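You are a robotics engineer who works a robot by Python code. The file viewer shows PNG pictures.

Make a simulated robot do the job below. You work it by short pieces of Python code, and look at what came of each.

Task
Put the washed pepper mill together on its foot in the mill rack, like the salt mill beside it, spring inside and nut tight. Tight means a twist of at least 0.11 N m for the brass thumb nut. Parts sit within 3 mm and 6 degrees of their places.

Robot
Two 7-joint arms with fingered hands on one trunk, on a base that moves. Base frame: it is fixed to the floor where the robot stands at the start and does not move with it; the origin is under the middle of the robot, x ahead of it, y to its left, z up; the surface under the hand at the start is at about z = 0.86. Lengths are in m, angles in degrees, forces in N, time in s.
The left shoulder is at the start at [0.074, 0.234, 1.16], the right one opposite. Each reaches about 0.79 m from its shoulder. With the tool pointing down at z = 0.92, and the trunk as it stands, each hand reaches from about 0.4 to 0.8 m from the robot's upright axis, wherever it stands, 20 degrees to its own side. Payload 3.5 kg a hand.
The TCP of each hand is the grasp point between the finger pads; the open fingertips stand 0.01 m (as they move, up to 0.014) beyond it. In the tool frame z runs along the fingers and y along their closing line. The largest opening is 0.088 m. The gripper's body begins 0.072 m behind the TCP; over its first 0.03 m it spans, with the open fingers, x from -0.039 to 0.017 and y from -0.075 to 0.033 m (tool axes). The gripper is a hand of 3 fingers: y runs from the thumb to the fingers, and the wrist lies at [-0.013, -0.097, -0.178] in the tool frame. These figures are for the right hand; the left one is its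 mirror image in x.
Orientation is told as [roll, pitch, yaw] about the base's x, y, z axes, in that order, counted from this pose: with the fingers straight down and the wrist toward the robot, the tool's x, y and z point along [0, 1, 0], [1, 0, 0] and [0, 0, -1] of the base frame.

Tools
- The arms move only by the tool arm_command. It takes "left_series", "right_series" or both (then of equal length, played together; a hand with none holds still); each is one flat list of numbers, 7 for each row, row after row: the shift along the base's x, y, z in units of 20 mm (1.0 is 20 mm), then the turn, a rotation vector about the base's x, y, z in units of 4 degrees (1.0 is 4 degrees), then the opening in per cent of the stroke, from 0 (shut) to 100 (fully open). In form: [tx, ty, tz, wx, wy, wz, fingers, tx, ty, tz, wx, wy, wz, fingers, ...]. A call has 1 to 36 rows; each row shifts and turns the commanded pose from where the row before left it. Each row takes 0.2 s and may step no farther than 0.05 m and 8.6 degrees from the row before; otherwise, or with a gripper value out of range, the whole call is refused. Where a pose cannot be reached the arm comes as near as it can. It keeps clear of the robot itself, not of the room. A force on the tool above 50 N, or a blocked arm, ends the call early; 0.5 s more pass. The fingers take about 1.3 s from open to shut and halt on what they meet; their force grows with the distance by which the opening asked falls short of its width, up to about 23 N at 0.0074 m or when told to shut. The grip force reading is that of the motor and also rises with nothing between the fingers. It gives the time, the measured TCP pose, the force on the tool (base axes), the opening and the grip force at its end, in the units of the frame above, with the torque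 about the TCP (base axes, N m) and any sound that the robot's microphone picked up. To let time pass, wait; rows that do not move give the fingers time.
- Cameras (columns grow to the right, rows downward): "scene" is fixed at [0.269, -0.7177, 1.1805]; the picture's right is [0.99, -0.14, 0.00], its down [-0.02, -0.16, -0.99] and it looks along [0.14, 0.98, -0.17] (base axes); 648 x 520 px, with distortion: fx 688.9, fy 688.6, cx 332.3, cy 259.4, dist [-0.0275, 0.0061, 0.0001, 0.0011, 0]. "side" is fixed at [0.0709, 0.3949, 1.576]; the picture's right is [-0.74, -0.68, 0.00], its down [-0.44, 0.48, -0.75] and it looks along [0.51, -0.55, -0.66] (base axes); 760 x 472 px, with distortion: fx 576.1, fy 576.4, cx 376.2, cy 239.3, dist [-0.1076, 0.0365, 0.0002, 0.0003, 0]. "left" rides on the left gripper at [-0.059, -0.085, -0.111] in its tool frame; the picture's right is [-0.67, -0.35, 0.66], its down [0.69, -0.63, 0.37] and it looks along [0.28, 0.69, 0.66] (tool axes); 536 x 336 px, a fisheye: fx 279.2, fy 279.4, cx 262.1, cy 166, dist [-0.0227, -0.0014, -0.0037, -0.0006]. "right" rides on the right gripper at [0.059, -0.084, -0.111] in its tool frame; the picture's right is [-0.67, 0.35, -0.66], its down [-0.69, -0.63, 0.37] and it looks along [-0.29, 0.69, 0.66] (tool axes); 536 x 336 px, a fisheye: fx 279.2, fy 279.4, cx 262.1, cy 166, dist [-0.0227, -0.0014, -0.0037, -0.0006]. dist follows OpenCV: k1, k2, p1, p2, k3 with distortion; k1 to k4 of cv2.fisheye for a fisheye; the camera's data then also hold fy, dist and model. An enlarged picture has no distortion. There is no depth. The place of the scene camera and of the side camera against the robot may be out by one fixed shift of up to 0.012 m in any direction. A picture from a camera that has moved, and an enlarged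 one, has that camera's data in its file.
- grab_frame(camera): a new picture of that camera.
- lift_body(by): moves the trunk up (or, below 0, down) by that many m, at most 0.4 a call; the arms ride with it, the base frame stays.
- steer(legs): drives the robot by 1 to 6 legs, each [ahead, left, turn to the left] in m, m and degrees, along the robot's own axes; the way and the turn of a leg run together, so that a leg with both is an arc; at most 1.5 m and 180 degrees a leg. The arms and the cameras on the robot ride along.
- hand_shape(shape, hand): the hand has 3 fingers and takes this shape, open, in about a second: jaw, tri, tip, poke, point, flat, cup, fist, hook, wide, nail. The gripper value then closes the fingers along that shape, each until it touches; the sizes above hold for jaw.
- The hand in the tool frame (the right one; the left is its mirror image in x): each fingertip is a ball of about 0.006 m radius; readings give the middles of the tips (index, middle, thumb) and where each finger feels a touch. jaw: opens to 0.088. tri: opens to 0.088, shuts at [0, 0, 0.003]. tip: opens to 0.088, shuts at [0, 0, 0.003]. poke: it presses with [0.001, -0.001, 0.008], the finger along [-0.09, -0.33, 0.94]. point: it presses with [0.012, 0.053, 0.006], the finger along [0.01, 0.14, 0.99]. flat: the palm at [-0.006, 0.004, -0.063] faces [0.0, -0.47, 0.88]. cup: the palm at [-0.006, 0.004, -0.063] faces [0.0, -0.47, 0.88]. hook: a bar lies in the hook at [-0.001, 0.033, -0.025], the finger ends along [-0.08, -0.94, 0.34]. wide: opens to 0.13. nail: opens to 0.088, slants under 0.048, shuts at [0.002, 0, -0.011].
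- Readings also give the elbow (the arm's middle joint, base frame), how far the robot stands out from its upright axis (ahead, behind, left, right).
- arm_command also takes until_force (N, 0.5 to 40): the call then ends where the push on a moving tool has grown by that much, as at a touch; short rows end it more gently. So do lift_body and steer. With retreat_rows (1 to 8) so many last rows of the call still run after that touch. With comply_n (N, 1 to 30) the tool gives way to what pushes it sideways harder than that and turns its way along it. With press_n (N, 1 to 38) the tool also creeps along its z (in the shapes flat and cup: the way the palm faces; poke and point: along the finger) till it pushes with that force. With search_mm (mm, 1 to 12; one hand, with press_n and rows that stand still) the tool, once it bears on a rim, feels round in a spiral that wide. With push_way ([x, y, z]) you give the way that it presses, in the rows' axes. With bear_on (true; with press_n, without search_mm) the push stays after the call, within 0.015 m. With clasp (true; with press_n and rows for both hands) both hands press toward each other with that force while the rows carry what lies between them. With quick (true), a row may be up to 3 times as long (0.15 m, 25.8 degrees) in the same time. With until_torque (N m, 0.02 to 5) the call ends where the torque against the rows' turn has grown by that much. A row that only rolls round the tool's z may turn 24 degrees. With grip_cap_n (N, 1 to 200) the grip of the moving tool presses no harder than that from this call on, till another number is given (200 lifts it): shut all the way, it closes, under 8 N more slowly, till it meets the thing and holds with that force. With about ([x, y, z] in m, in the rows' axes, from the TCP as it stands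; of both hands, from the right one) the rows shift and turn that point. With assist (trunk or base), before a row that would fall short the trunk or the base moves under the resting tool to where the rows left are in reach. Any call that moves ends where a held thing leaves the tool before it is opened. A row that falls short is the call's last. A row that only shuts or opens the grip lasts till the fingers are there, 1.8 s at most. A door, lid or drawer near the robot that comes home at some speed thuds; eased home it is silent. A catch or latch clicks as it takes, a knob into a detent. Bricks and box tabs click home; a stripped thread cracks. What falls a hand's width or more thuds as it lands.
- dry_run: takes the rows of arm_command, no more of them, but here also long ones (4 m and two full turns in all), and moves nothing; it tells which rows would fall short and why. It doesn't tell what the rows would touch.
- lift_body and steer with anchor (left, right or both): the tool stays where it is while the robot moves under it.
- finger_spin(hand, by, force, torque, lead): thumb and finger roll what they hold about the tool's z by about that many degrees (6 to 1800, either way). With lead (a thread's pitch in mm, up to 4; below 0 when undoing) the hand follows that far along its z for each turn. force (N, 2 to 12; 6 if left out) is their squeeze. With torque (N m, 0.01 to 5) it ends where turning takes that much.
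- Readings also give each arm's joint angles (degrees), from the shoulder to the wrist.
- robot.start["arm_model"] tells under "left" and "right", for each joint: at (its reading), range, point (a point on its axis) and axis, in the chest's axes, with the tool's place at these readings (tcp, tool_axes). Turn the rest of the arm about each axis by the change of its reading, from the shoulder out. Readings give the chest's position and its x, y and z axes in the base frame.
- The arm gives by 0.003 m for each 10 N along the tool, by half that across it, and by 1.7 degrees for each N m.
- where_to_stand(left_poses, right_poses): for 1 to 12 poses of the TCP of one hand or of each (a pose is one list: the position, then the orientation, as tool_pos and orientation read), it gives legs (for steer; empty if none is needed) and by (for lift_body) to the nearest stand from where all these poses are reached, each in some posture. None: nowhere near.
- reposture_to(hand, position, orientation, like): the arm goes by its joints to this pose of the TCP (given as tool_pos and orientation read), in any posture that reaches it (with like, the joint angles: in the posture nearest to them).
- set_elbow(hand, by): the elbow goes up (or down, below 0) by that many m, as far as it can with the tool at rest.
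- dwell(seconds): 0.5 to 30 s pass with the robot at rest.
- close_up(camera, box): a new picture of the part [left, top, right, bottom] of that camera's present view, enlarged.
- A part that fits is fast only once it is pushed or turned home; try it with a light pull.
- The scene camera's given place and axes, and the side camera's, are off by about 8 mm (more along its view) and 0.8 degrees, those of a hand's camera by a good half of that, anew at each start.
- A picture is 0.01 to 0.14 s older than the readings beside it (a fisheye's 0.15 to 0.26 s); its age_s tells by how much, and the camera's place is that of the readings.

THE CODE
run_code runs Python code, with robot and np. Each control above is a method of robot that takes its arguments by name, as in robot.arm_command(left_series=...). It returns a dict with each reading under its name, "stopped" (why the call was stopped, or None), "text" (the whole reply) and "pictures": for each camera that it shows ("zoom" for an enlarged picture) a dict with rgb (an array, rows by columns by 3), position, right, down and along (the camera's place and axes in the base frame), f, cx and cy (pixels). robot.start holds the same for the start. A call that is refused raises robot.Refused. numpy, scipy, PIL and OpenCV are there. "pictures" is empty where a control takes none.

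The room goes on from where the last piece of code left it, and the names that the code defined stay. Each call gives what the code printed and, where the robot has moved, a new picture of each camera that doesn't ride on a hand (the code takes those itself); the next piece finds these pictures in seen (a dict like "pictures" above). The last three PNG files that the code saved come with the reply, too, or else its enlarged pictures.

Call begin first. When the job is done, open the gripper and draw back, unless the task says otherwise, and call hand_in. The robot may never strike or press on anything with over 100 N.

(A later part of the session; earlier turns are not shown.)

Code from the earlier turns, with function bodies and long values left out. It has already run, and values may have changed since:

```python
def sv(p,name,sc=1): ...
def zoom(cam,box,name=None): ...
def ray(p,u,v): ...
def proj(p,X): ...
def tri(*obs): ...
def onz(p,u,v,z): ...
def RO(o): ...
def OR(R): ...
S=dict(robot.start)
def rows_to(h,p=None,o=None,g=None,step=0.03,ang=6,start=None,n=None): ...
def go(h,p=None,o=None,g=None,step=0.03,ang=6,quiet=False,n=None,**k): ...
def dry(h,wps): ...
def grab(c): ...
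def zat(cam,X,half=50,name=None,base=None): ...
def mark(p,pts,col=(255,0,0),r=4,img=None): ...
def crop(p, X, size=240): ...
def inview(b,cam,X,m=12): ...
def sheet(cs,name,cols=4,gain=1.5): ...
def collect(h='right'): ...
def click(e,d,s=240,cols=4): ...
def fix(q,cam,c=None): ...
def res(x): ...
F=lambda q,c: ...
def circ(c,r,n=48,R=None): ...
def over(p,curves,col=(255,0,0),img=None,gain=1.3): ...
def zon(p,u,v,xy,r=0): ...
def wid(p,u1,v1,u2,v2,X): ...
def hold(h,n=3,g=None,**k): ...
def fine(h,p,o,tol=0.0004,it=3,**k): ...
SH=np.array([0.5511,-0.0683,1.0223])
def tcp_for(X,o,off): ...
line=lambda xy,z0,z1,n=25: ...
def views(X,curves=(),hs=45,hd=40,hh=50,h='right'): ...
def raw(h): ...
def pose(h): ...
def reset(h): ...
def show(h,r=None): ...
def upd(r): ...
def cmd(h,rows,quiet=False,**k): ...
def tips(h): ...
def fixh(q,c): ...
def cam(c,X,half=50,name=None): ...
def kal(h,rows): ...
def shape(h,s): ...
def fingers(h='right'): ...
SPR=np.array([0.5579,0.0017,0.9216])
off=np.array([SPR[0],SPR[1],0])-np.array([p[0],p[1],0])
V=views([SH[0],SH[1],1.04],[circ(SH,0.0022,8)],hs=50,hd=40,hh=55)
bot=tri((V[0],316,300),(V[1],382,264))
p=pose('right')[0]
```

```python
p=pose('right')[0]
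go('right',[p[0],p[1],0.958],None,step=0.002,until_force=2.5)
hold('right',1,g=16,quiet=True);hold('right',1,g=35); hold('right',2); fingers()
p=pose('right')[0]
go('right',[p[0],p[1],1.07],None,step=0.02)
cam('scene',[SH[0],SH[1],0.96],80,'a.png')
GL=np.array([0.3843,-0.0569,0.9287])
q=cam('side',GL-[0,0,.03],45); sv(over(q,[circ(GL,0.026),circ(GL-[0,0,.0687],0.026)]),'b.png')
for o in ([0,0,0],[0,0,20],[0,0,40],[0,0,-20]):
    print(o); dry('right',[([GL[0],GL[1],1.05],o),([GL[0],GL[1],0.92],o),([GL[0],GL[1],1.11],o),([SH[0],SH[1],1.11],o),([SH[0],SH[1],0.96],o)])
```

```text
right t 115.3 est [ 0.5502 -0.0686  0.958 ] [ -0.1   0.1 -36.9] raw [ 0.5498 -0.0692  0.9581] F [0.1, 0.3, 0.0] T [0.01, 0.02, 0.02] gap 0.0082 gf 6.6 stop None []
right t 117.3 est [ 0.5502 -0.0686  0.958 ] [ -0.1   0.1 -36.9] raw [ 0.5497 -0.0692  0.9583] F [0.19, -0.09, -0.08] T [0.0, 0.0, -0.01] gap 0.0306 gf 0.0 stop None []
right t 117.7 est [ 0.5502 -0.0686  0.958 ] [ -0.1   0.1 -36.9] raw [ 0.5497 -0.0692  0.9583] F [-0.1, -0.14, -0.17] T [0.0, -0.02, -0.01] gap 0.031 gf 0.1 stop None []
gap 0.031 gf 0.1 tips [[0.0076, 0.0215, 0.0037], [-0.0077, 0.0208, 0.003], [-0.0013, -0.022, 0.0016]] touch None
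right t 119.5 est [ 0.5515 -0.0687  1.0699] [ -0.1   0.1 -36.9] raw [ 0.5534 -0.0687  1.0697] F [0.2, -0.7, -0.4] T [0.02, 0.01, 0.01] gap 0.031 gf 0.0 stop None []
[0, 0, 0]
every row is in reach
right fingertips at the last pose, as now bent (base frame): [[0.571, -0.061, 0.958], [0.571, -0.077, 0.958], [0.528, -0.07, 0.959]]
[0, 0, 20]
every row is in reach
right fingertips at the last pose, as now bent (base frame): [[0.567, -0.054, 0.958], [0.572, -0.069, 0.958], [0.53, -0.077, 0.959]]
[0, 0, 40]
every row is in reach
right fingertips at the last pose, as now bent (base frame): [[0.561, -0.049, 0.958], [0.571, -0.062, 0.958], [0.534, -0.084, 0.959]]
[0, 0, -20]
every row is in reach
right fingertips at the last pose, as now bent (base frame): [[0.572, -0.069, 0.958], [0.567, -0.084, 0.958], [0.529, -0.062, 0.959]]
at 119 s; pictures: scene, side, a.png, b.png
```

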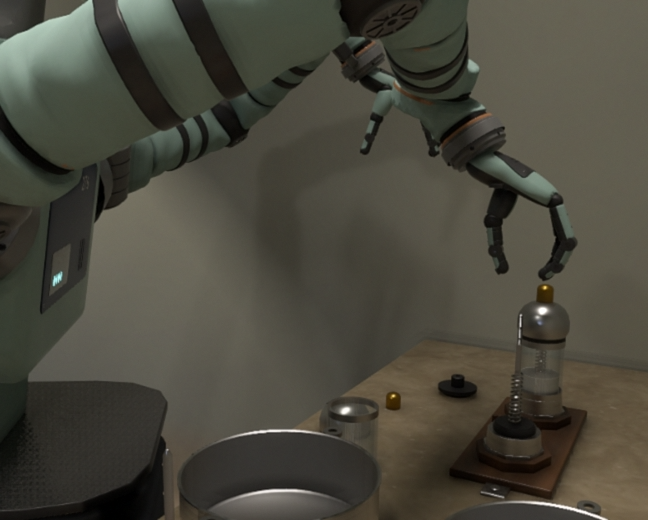

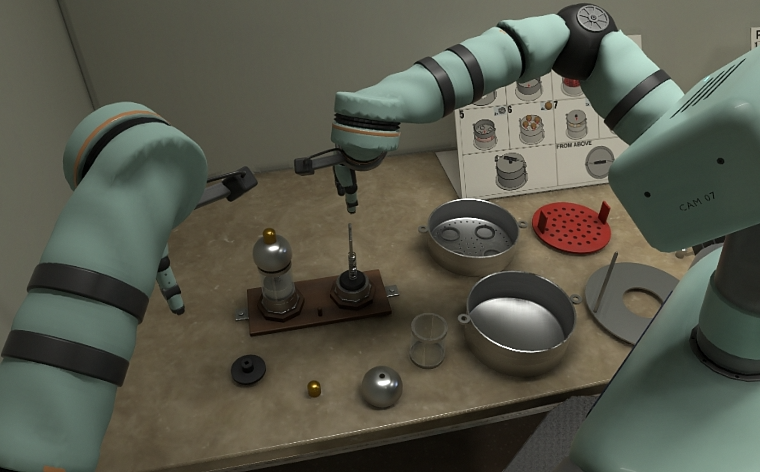

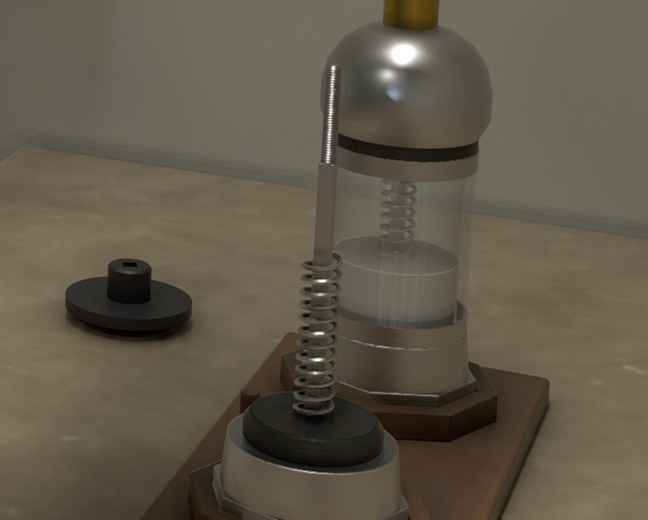

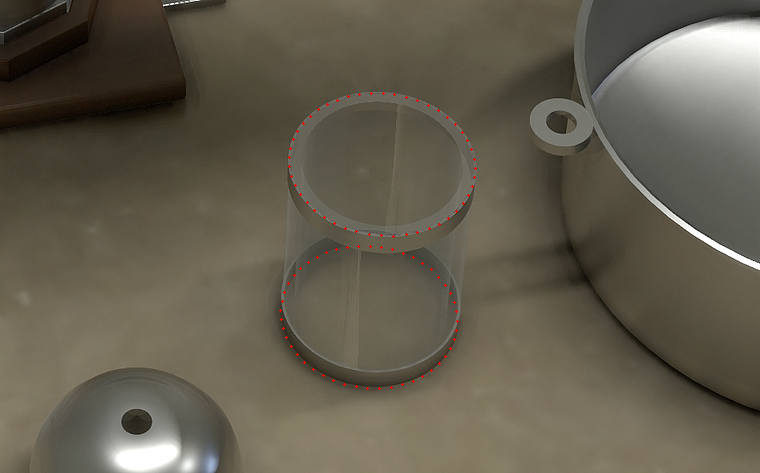

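```python
print('eyelet',onz(q,560,121,0.915))
oG=[0,0,-15]
pG=tcp_for([GL[0],GL[1],0.9185],oG,[0,0.0002,0.003])
go('right',[0.47,-0.06,1.07],oG,g=85)
go('right',[pG[0],pG[1],1.02],oG)
go('right',[pG[0],pG[1],0.96],oG,step=0.015); hold('right',2)
print(S['right_joint angles'],S['chest position'])
V=views(GL,[circ(GL,0.026),tips('right')],hs=60,hd=50,hh=80)
```

```text
eyelet [ 0.3621 -0.1135  0.915 ]
right t 121.0 est [ 0.4697 -0.0602  1.0703] [  0.2  -0.  -15.1] raw [ 0.4694 -0.0604  1.0706] F [0.1, -0.1, 0.3] T [0.02, 0.02, -0.03] gap 0.0742 gf 0.0 stop None []
right t 122.8 est [ 0.3841 -0.0577  1.0205] [  0.    0.1 -15.1] raw [ 0.384  -0.0587  1.0211] F [0.4, -1.0, 0.6] T [0.02, -0.01, -0.01] gap 0.0742 gf 0.0 stop None []
right t 124.1 est [ 0.3836 -0.057   0.9594] [  0.    0.1 -15.1] raw [ 0.3828 -0.0572  0.9583] F [-0.1, 0.2, -0.5] T [-0.03, 0.01, -0.01] gap 0.0742 gf 0.2 stop None []
right t 124.5 est [ 0.3836 -0.057   0.9594] [  0.    0.1 -15.1] raw [ 0.3825 -0.0573  0.9581] F [0.26, -0.27, 0.12] T [0.02, 0.03, 0.01] gap 0.0742 gf 0.0 stop None []
[113.7, 41.6, -97.3, 134.1, -149.1, 107.4, -79.5] [0.0169, 0.0012, 1.1474]
at 125 s; pictures: scene, side, a.png, b.png, c.png
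```

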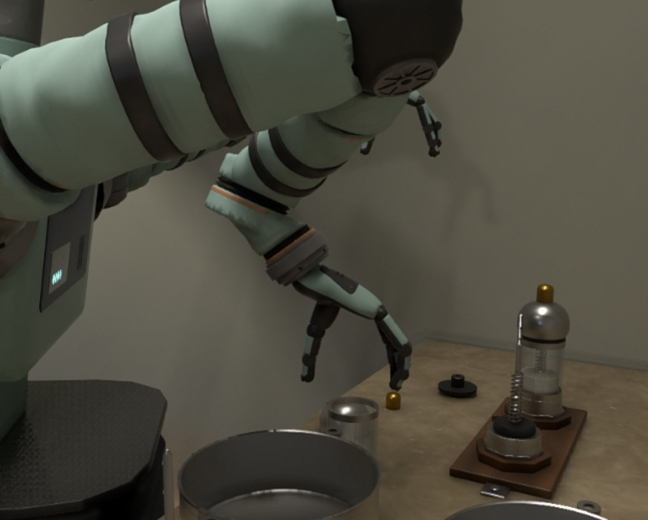

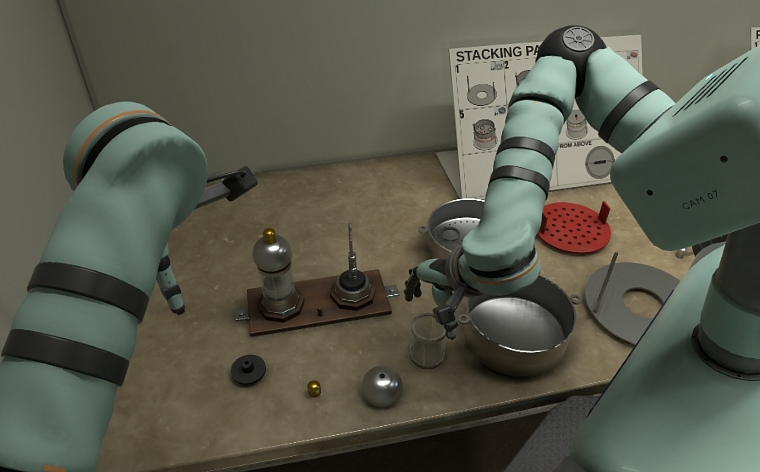

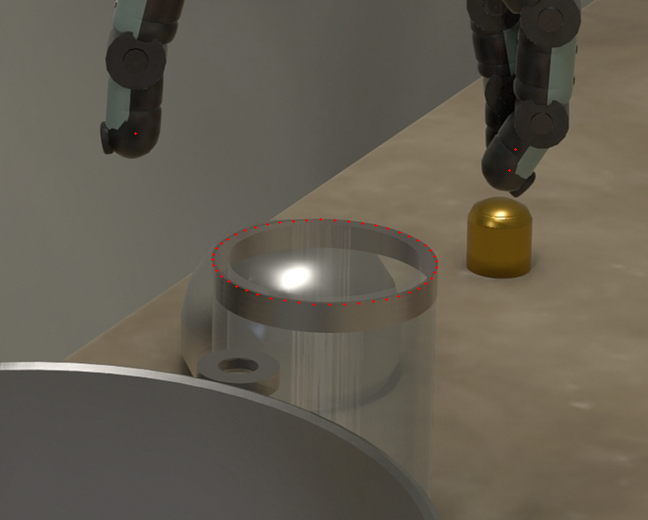

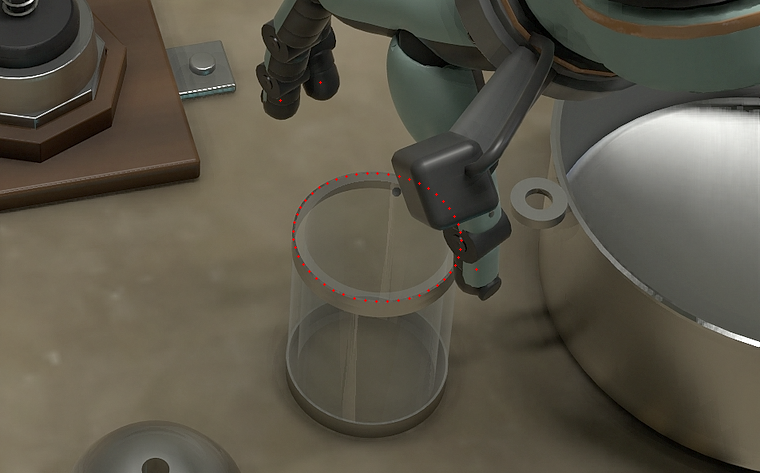

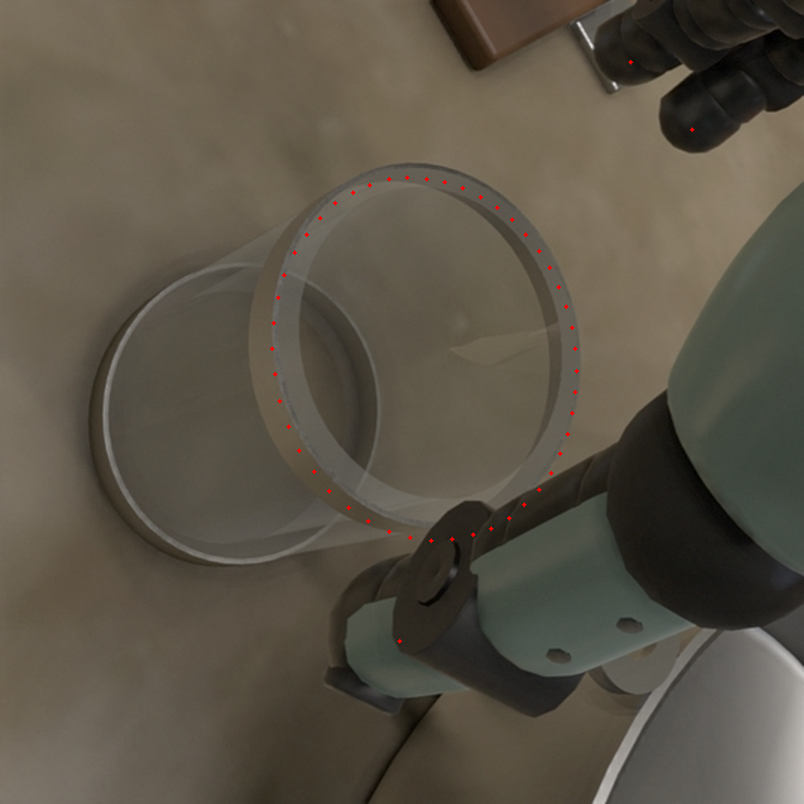

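```python
pG2=pG+[0.0008,0.0004,0]
go('right',pG2,oG,step=0.008); hold('right',1,g=66,quiet=True)
hold('right',1,g=51,grip_cap_n=11,quiet=True); hold('right',3); fingers()
pg=pose('right')[0]
go('right',pg+[0,0,0.02],None,step=0.005); hold('right',2); fingers()
V=views(GL+[0,0,-0.005],[circ(GL+[0,0,.02],0.026),circ(GL+[0,0,.02-.0687],0.026),tips('right')],hs=60,hd=50,hh=80)
```

```text
right t 126.0 est [ 0.3849 -0.0562  0.9214] [ -0.    0.1 -15. ] raw [ 0.3849 -0.0555  0.9211] F [-0.8, -0.1, -0.5] T [0.01, 0.0, 0.02] gap 0.0742 gf 0.2 stop None []
right t 129.4 est [ 0.3849 -0.0562  0.9214] [ -0.    0.1 -15. ] raw [ 0.3847 -0.0555  0.9209] F [0.04, -0.25, 0.17] T [0.0, 0.03, -0.01] gap 0.0462 gf 4.3 stop None []
gap 0.0462 gf 4.3 tips [[0.0081, 0.0283, 0.0032], [-0.0085, 0.0284, 0.0028], [0.0005, -0.0298, 0.0015]] touch [[0.0061, 0.0247, 0.0037], [-0.0065, 0.0252, 0.0033], [0.0003, -0.0263, 0.0018]]
right t 130.9 est [ 0.3848 -0.056   0.9413] [ -0.    0.1 -14.9] raw [ 0.3844 -0.0556  0.941 ] F [-0.3, 0.2, -0.3] T [0.04, 0.01, 0.0] gap 0.0471 gf 5.7 stop None []
right t 131.8 est [ 0.3848 -0.056   0.9413] [ -0.    0.1 -14.9] raw [ 0.3844 -0.0556  0.9411] F [-0.02, -0.13, -0.26] T [0.01, -0.02, 0.01] gap 0.0463 gf 4.4 stop None []
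gap 0.0463 gf 4.4 tips [[0.0076, 0.0286, 0.0032], [-0.0081, 0.0294, 0.0035], [-0.0002, -0.0299, 0.002]] touch [[0.0072, 0.0248, 0.0033], [-0.0069, 0.026, 0.0035], [-0.0002, -0.0246, 0.0019]]
at 132 s; pictures: scene, side, a.png, b.png, c.png
```

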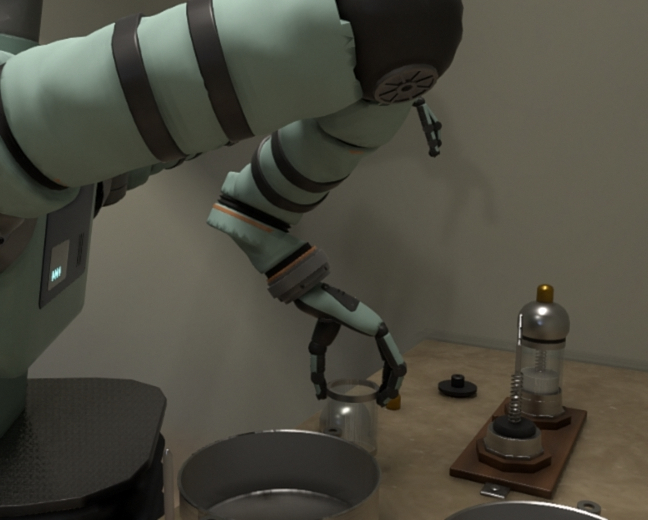

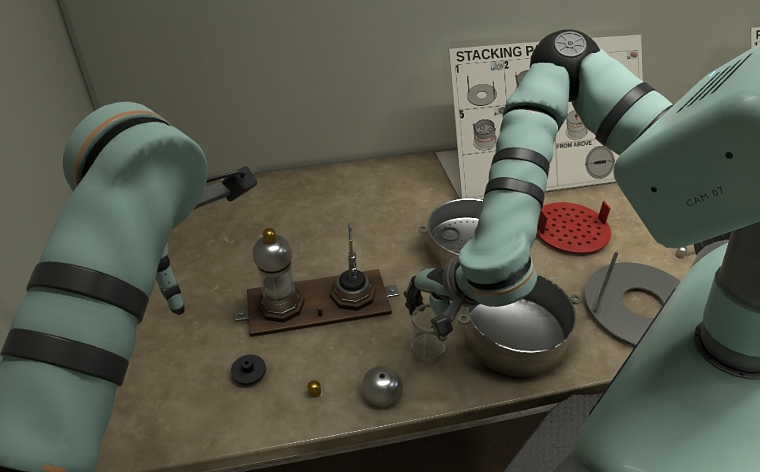

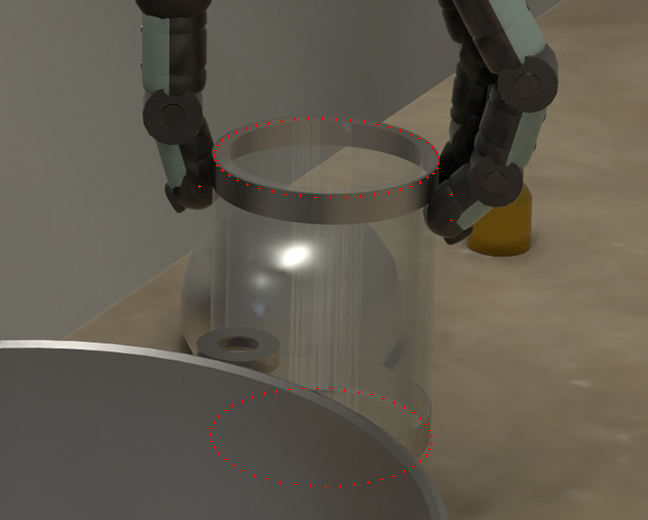

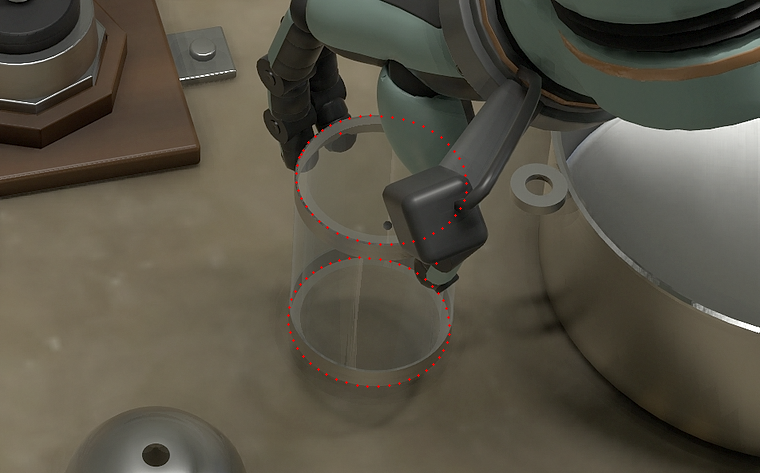

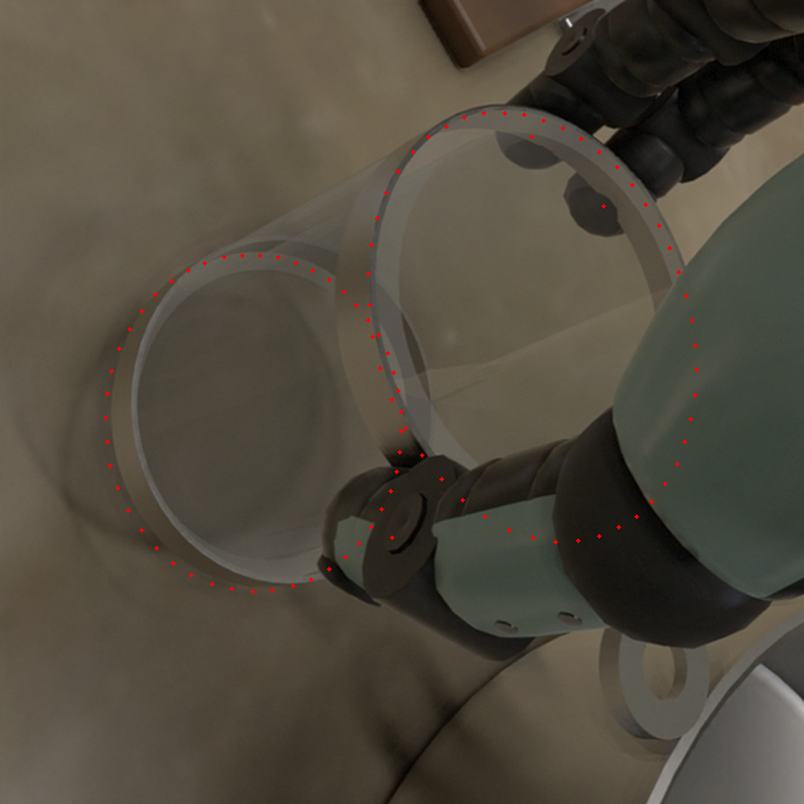

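```python
hold('right',1,g=46,quiet=True); hold('right',2); fingers()
offG=np.array([GL[0]-pg[0],GL[1]-pg[1],0.860-pg[2]]); print(offG)
p=pose('right')[0]
go('right',[p[0]+0.02,p[1],1.0],None,step=0.015)
go('right',[0.45,p[1],1.105],None,step=0.02)
AX=np.array([0.5511,-0.0685])
go('right',[AX[0]-offG[0],AX[1]-offG[1],1.105],None,step=0.02); fingers()
go('right',[AX[0]-offG[0],AX[1]-offG[1],1.04],None,step=0.012)
go('right',[AX[0]-offG[0],AX[1]-offG[1],0.915-offG[2]],None,step=0.01); hold('right',2); fingers()
c=pose('right')[0]+offG
V=views([AX[0],AX[1],0.925],[circ([AX[0],AX[1],c[2]],0.026),circ([AX[0],AX[1],0.9007],0.026)],hs=50,hd=42,hh=70)
```

```text
right t 132.9 est [ 0.3848 -0.056   0.9413] [ -0.    0.1 -14.9] raw [ 0.3844 -0.0556  0.9411] F [0.03, 0.25, -0.29] T [-0.02, -0.04, -0.04] gap 0.0454 gf 10.9 stop None []
gap 0.0454 gf 10.9 tips [[0.0069, 0.0294, 0.0032], [-0.008, 0.0288, 0.0033], [-0.0006, -0.0289, 0.0021]] touch [[0.0078, 0.0246, 0.0042], [-0.0069, 0.0264, 0.0034], [-0.0016, -0.025, 0.0019]]
[-0.0006 -0.0007 -0.0614]
right t 134.3 est [ 0.4044 -0.0561  1.0003] [ -0.    0.1 -14.9] raw [ 0.4036 -0.0563  1.0012] F [0.2, -0.8, -0.4] T [0.03, -0.01, 0.0] gap 0.0454 gf 11.5 stop None []
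right t 136.0 est [ 0.4502 -0.0554  1.1049] [ -0.1   0.1 -14.9] raw [ 0.4504 -0.0546  1.1048] F [0.9, -0.9, 0.3] T [0.0, -0.01, 0.0] gap 0.0453 gf 10.6 stop None []
right t 137.6 est [ 0.5514 -0.0677  1.1047] [ -0.1   0.  -14.9] raw [ 0.5511 -0.0676  1.1043] F [-0.1, 1.0, -1.3] T [0.01, 0.0, 0.01] gap 0.0453 gf 11.3 stop None []
gap 0.0453 gf 11.3 tips [[0.0069, 0.0294, 0.0032], [-0.008, 0.0288, 0.0033], [-0.0006, -0.0289, 0.0021]] touch [[0.0065, 0.0248, 0.0037], [-0.0076, 0.0268, 0.0033], [-0.0009, -0.0248, 0.0022]]
right t 139.3 est [ 0.5517 -0.0679  1.0399] [ -0.1  -0.  -14.9] raw [ 0.5517 -0.0681  1.0398] F [0.3, 0.4, -0.2] T [0.01, 0.03, 0.02] gap 0.0453 gf 11.0 stop None []
right t 141.0 est [ 0.5521 -0.0678  0.9757] [ -0.1  -0.  -14.9] raw [ 0.5528 -0.0679  0.9745] F [-0.9, 0.0, 0.1] T [0.02, 0.01, 0.04] gap 0.0445 gf 11.1 stop None []
right t 141.5 est [ 0.5523 -0.0678  0.9755] [ -0.1  -0.  -14.9] raw [ 0.5528 -0.0678  0.9749] F [-0.03, 0.18, -0.17] T [0.01, -0.02, 0.04] gap 0.0442 gf 10.5 stop None []
gap 0.0442 gf 10.5 tips [[0.0081, 0.0289, 0.0029], [-0.0069, 0.0287, 0.0039], [0.0, -0.0291, 0.0028]] touch [[0.0068, 0.0251, 0.0035], [-0.0066, 0.026, 0.0025], [-0.0009, -0.025, 0.0027]]
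at 142 s; pictures: scene, side, a.png, b.png, c.png
```

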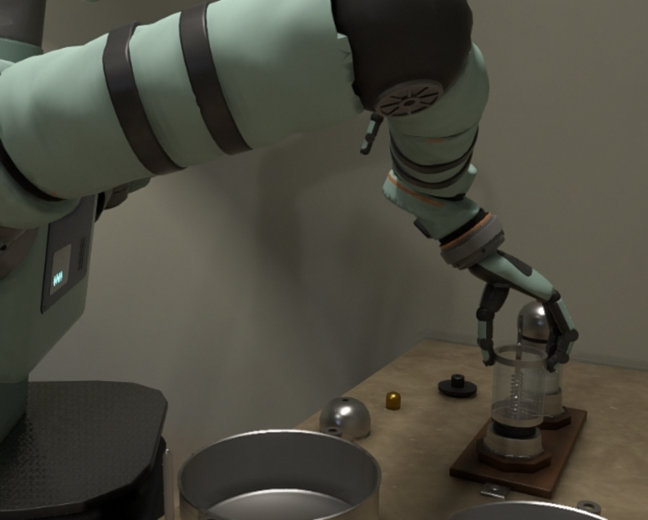

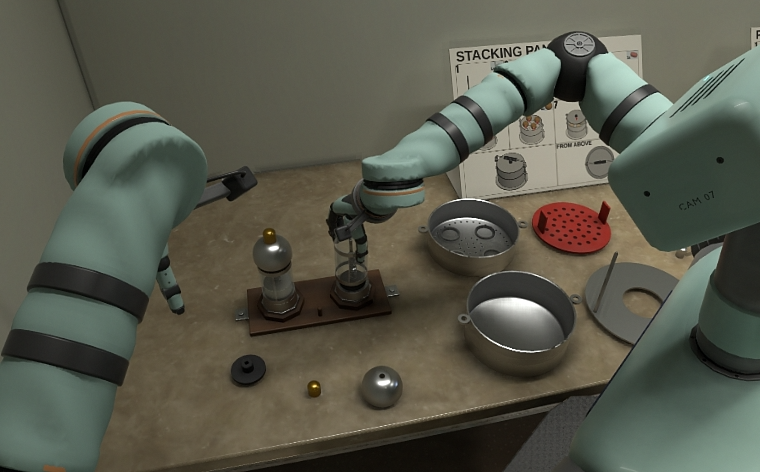

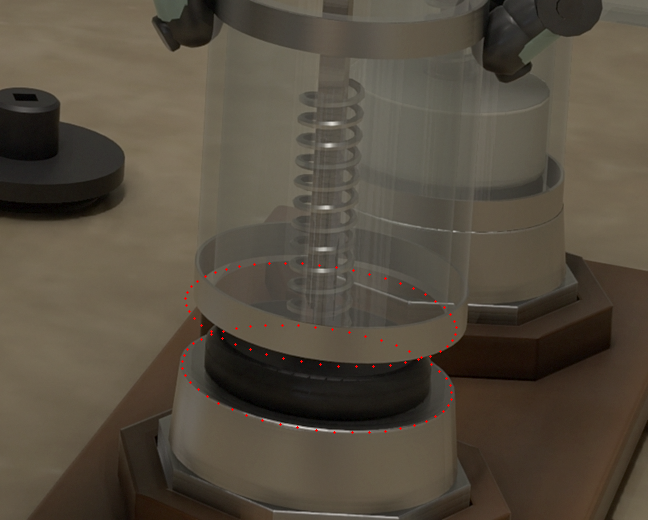

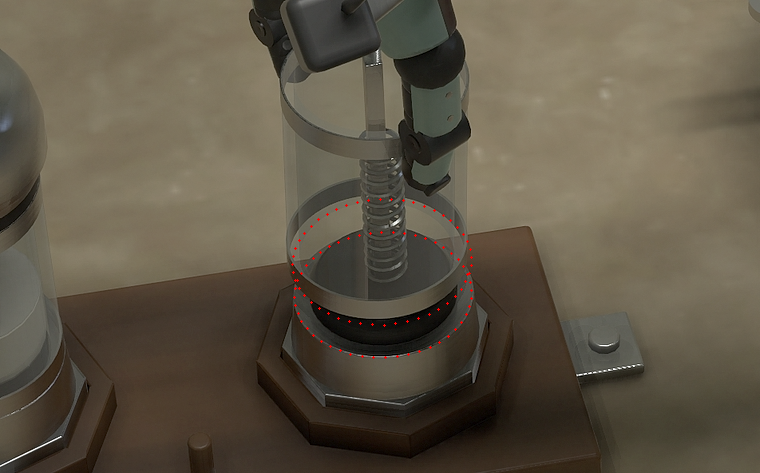

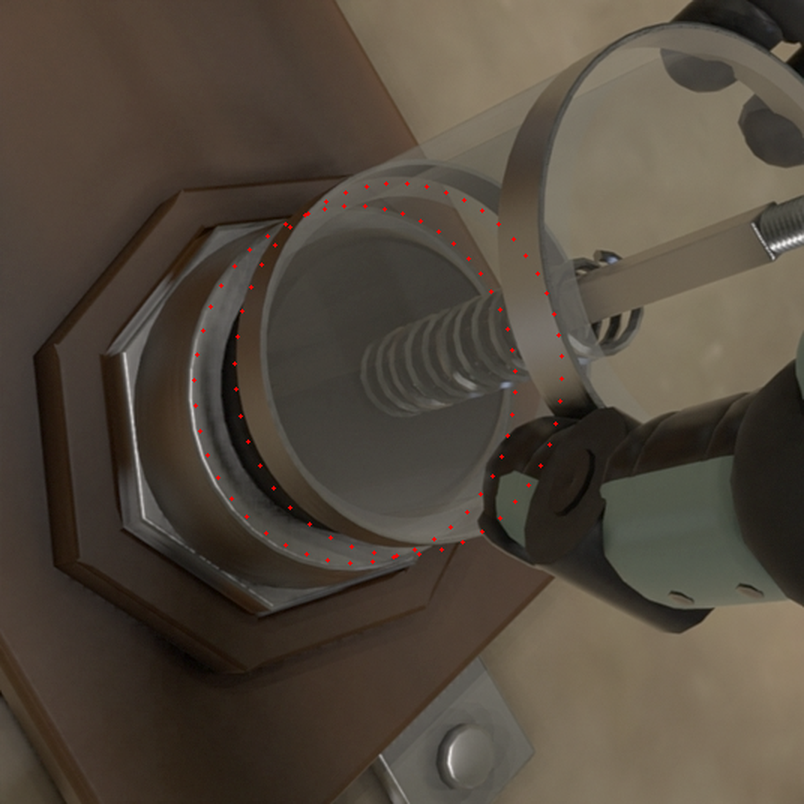

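```python
p=pose('right')[0]+[-0.0017,0,0]
go('right',p,None); go('right',p-[0,0,0.004],None,step=0.002); hold('right',2,quiet=True)
c=pose('right')[0]+offG
V=views([AX[0],AX[1],0.915],[circ([AX[0],AX[1],c[2]],0.026),circ([AX[0],AX[1],0.9007],0.026)],hs=44,hd=40,hh=60)
```

```text
right t 142.0 est [ 0.5506 -0.0676  0.9757] [ -0.1  -0.  -14.9] raw [ 0.5508 -0.0669  0.9763] F [-0.4, -0.2, -0.2] T [-0.02, 0.0, 0.02] gap 0.0442 gf 10.6 stop None []
right t 142.9 est [ 0.5505 -0.0677  0.9716] [ -0.1  -0.  -14.9] raw [ 0.5503 -0.0671  0.9719] F [0.1, -0.3, -0.3] T [-0.04, 0.03, 0.02] gap 0.0442 gf 10.7 stop None []
at 143 s; pictures: scene, side, a.png, b.png, c.png
```

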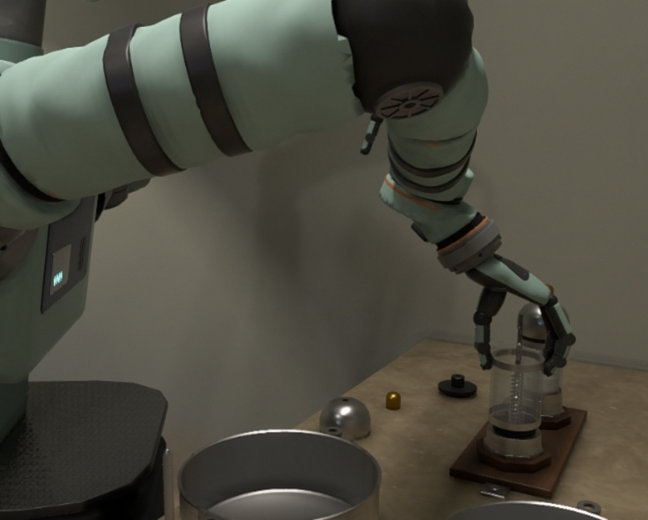

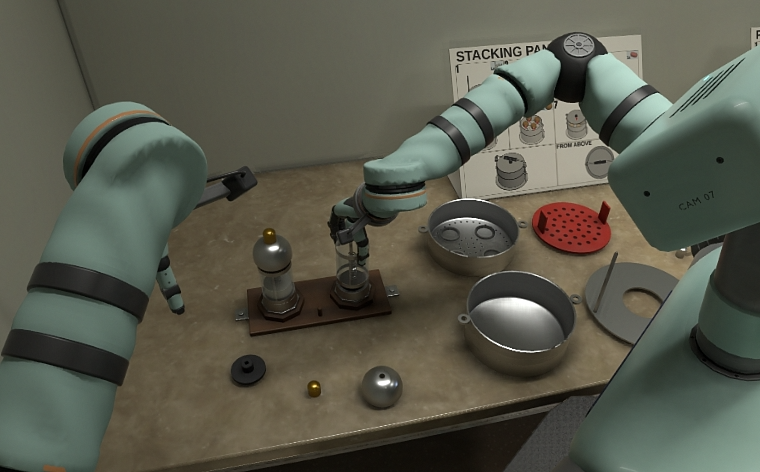

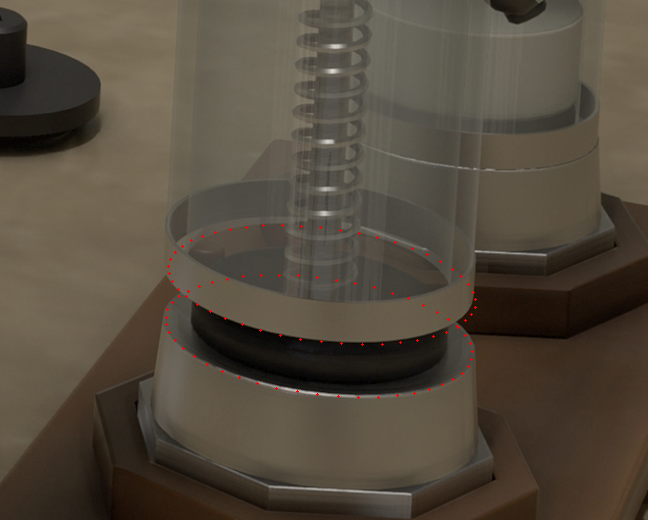

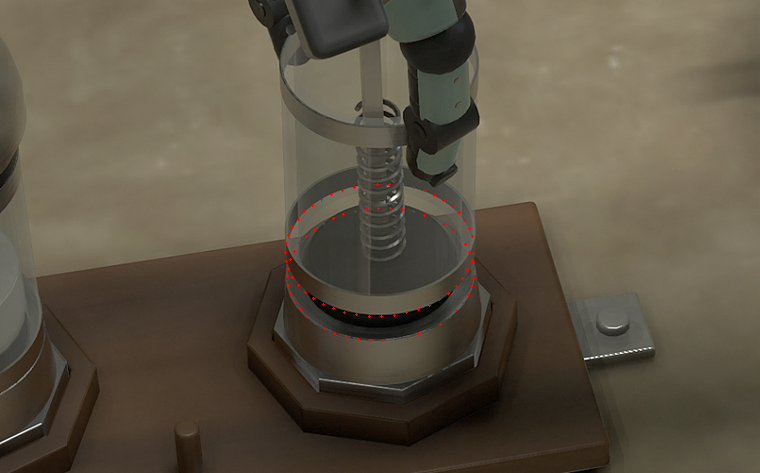

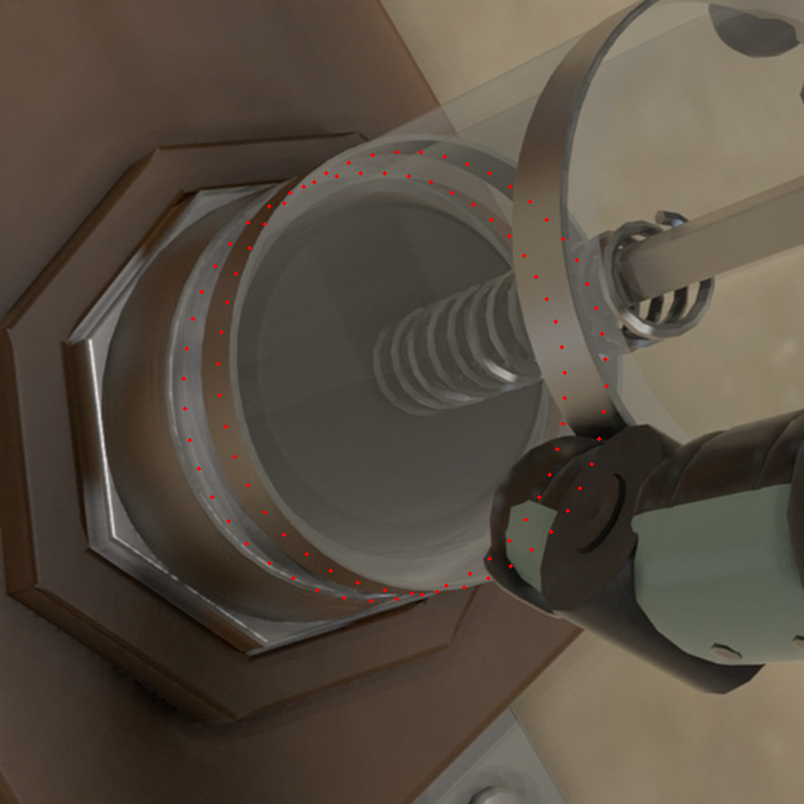

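```python
p=pose('right')[0]
go('right',p-[0,0,0.013],None,step=0.001,until_force=3); hold('right',3); fingers()
print(pose('right')[0]+offG)
V=views([AX[0],AX[1],0.93],[circ([AX[0],AX[1],0.9007],0.026),circ([AX[0],AX[1],0.9687],0.026)],hs=60,hd=45,hh=80)
```

```text
right t 147.0 est [ 0.5502 -0.0693  0.9607] [ -0.1  -0.1 -14.9] raw [ 0.5502 -0.0693  0.9607] F [1.0, 0.9, 0.7] T [-0.01, 0.02, 0.0] gap 0.0442 gf 11.3 stop stopped in row 14 (right hand): the force on the tool changed by as much as was asked; the commanded pose now lies on the row's line, as far along as the tool got []
right t 147.7 est [ 0.5502 -0.0693  0.9607] [ -0.1  -0.1 -14.9] raw [ 0.5502 -0.0692  0.9607] F [0.21, 0.56, 1.37] T [-0.03, 0.0, 0.02] gap 0.0442 gf 11.1 stop None []
gap 0.0442 gf 11.1 tips [[0.0075, 0.029, 0.0032], [-0.0069, 0.0287, 0.0039], [0.0013, -0.0286, 0.0033]] touch [[0.0071, 0.0249, 0.0031], [-0.0066, 0.0261, 0.0032], [-0.0002, -0.0252, 0.0032]]
[ 0.5496 -0.07    0.8993]
at 148 s; pictures: scene, side, a.png, b.png, c.png
```

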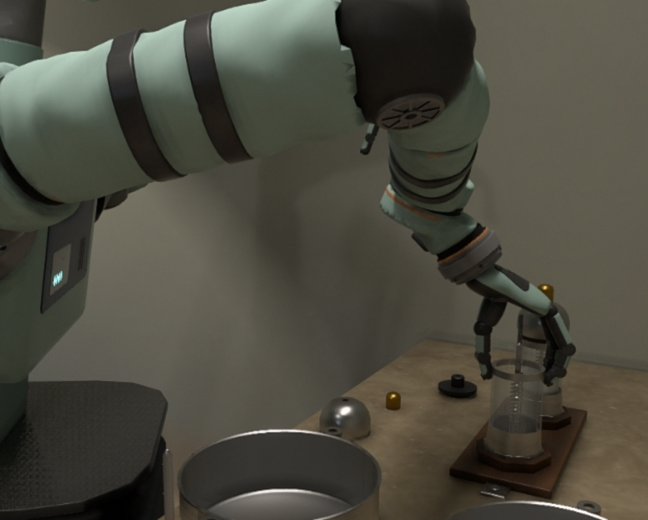

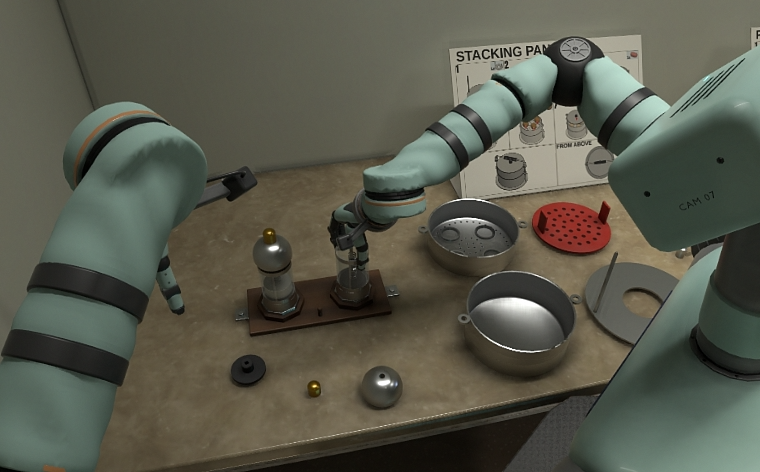

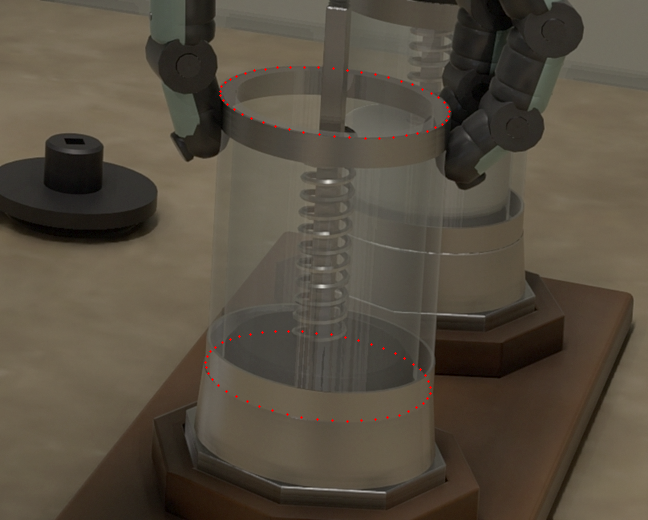

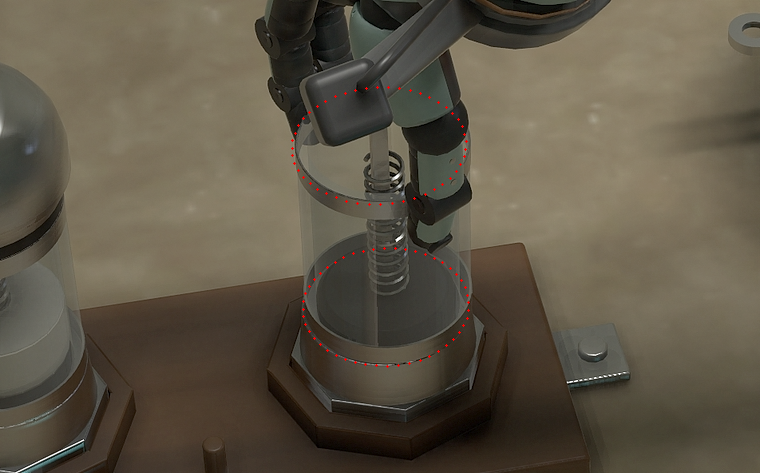

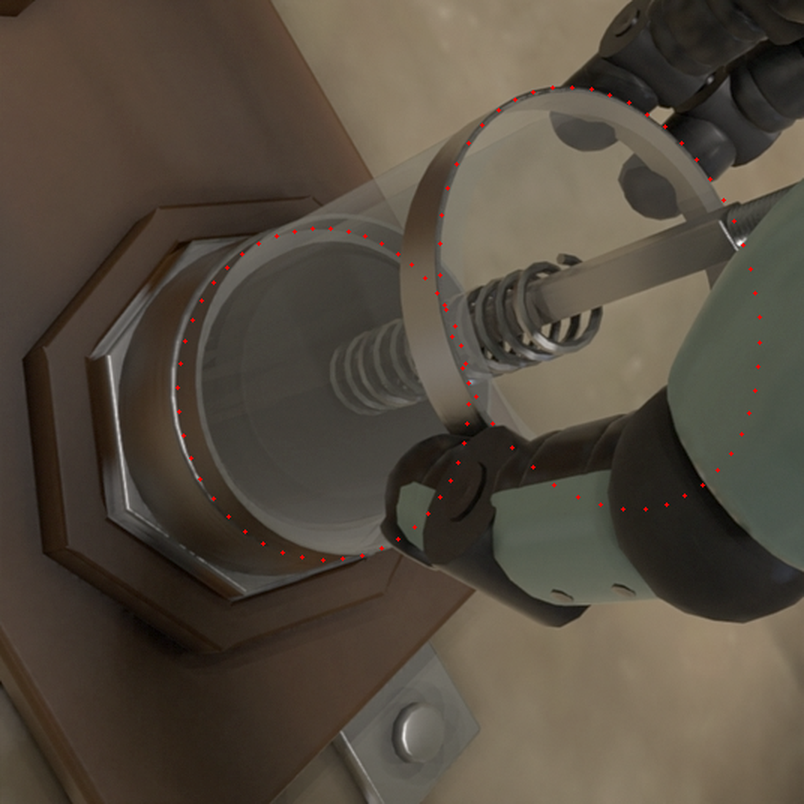

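```python
hold('right',1,g=58,quiet=True); hold('right',1,g=76,quiet=True); hold('right',2); fingers()
p=pose('right')[0]
go('right',[p[0],p[1],1.05],None,step=0.015)
hold('right',2,quiet=True)
SHO=np.array([0.5509,-0.0682,0.9911])
qa=cam('right',SHO,28); sv(over(qa,[]),'a.png',1.5)
go('right',[0.60,-0.125,1.04],[0,0,-15],step=0.015); hold('right',2,quiet=True)
qb=cam('right',SHO,28); sv(over(qb,[]),'b.png',1.5)
DI=np.array([0.5624,0.1458,0.8842])
qc=cam('side',DI,20); sv(over(qc,[]),'c.png')
```

```text
right t 150.1 est [ 0.5502 -0.0694  0.9605] [ -0.1  -0.1 -14.9] raw [ 0.5502 -0.0694  0.9603] F [-0.19, 0.3, 0.08] T [-0.02, 0.0, -0.01] gap 0.0671 gf 0.2 stop None []
gap 0.0671 gf 0.2 tips [[0.0075, 0.0387, 0.0031], [-0.0072, 0.0388, 0.003], [0.0001, -0.0414, 0.0031]] touch None
right t 151.8 est [ 0.5504 -0.0693  1.0495] [ -0.1  -0.1 -14.9] raw [ 0.5506 -0.0692  1.0488] F [-0.3, -0.4, 0.5] T [-0.02, 0.02, 0.05] gap 0.0672 gf 0.1 stop None []
right t 153.8 est [ 0.6005 -0.1247  1.0397] [  0.1   0.  -14.9] raw [ 0.6013 -0.1241  1.0392] F [-0.3, -0.2, 0.0] T [-0.03, 0.02, 0.01] gap 0.0672 gf 0.1 stop None []
at 154 s; pictures: scene, side, a.png, b.png, c.png
```

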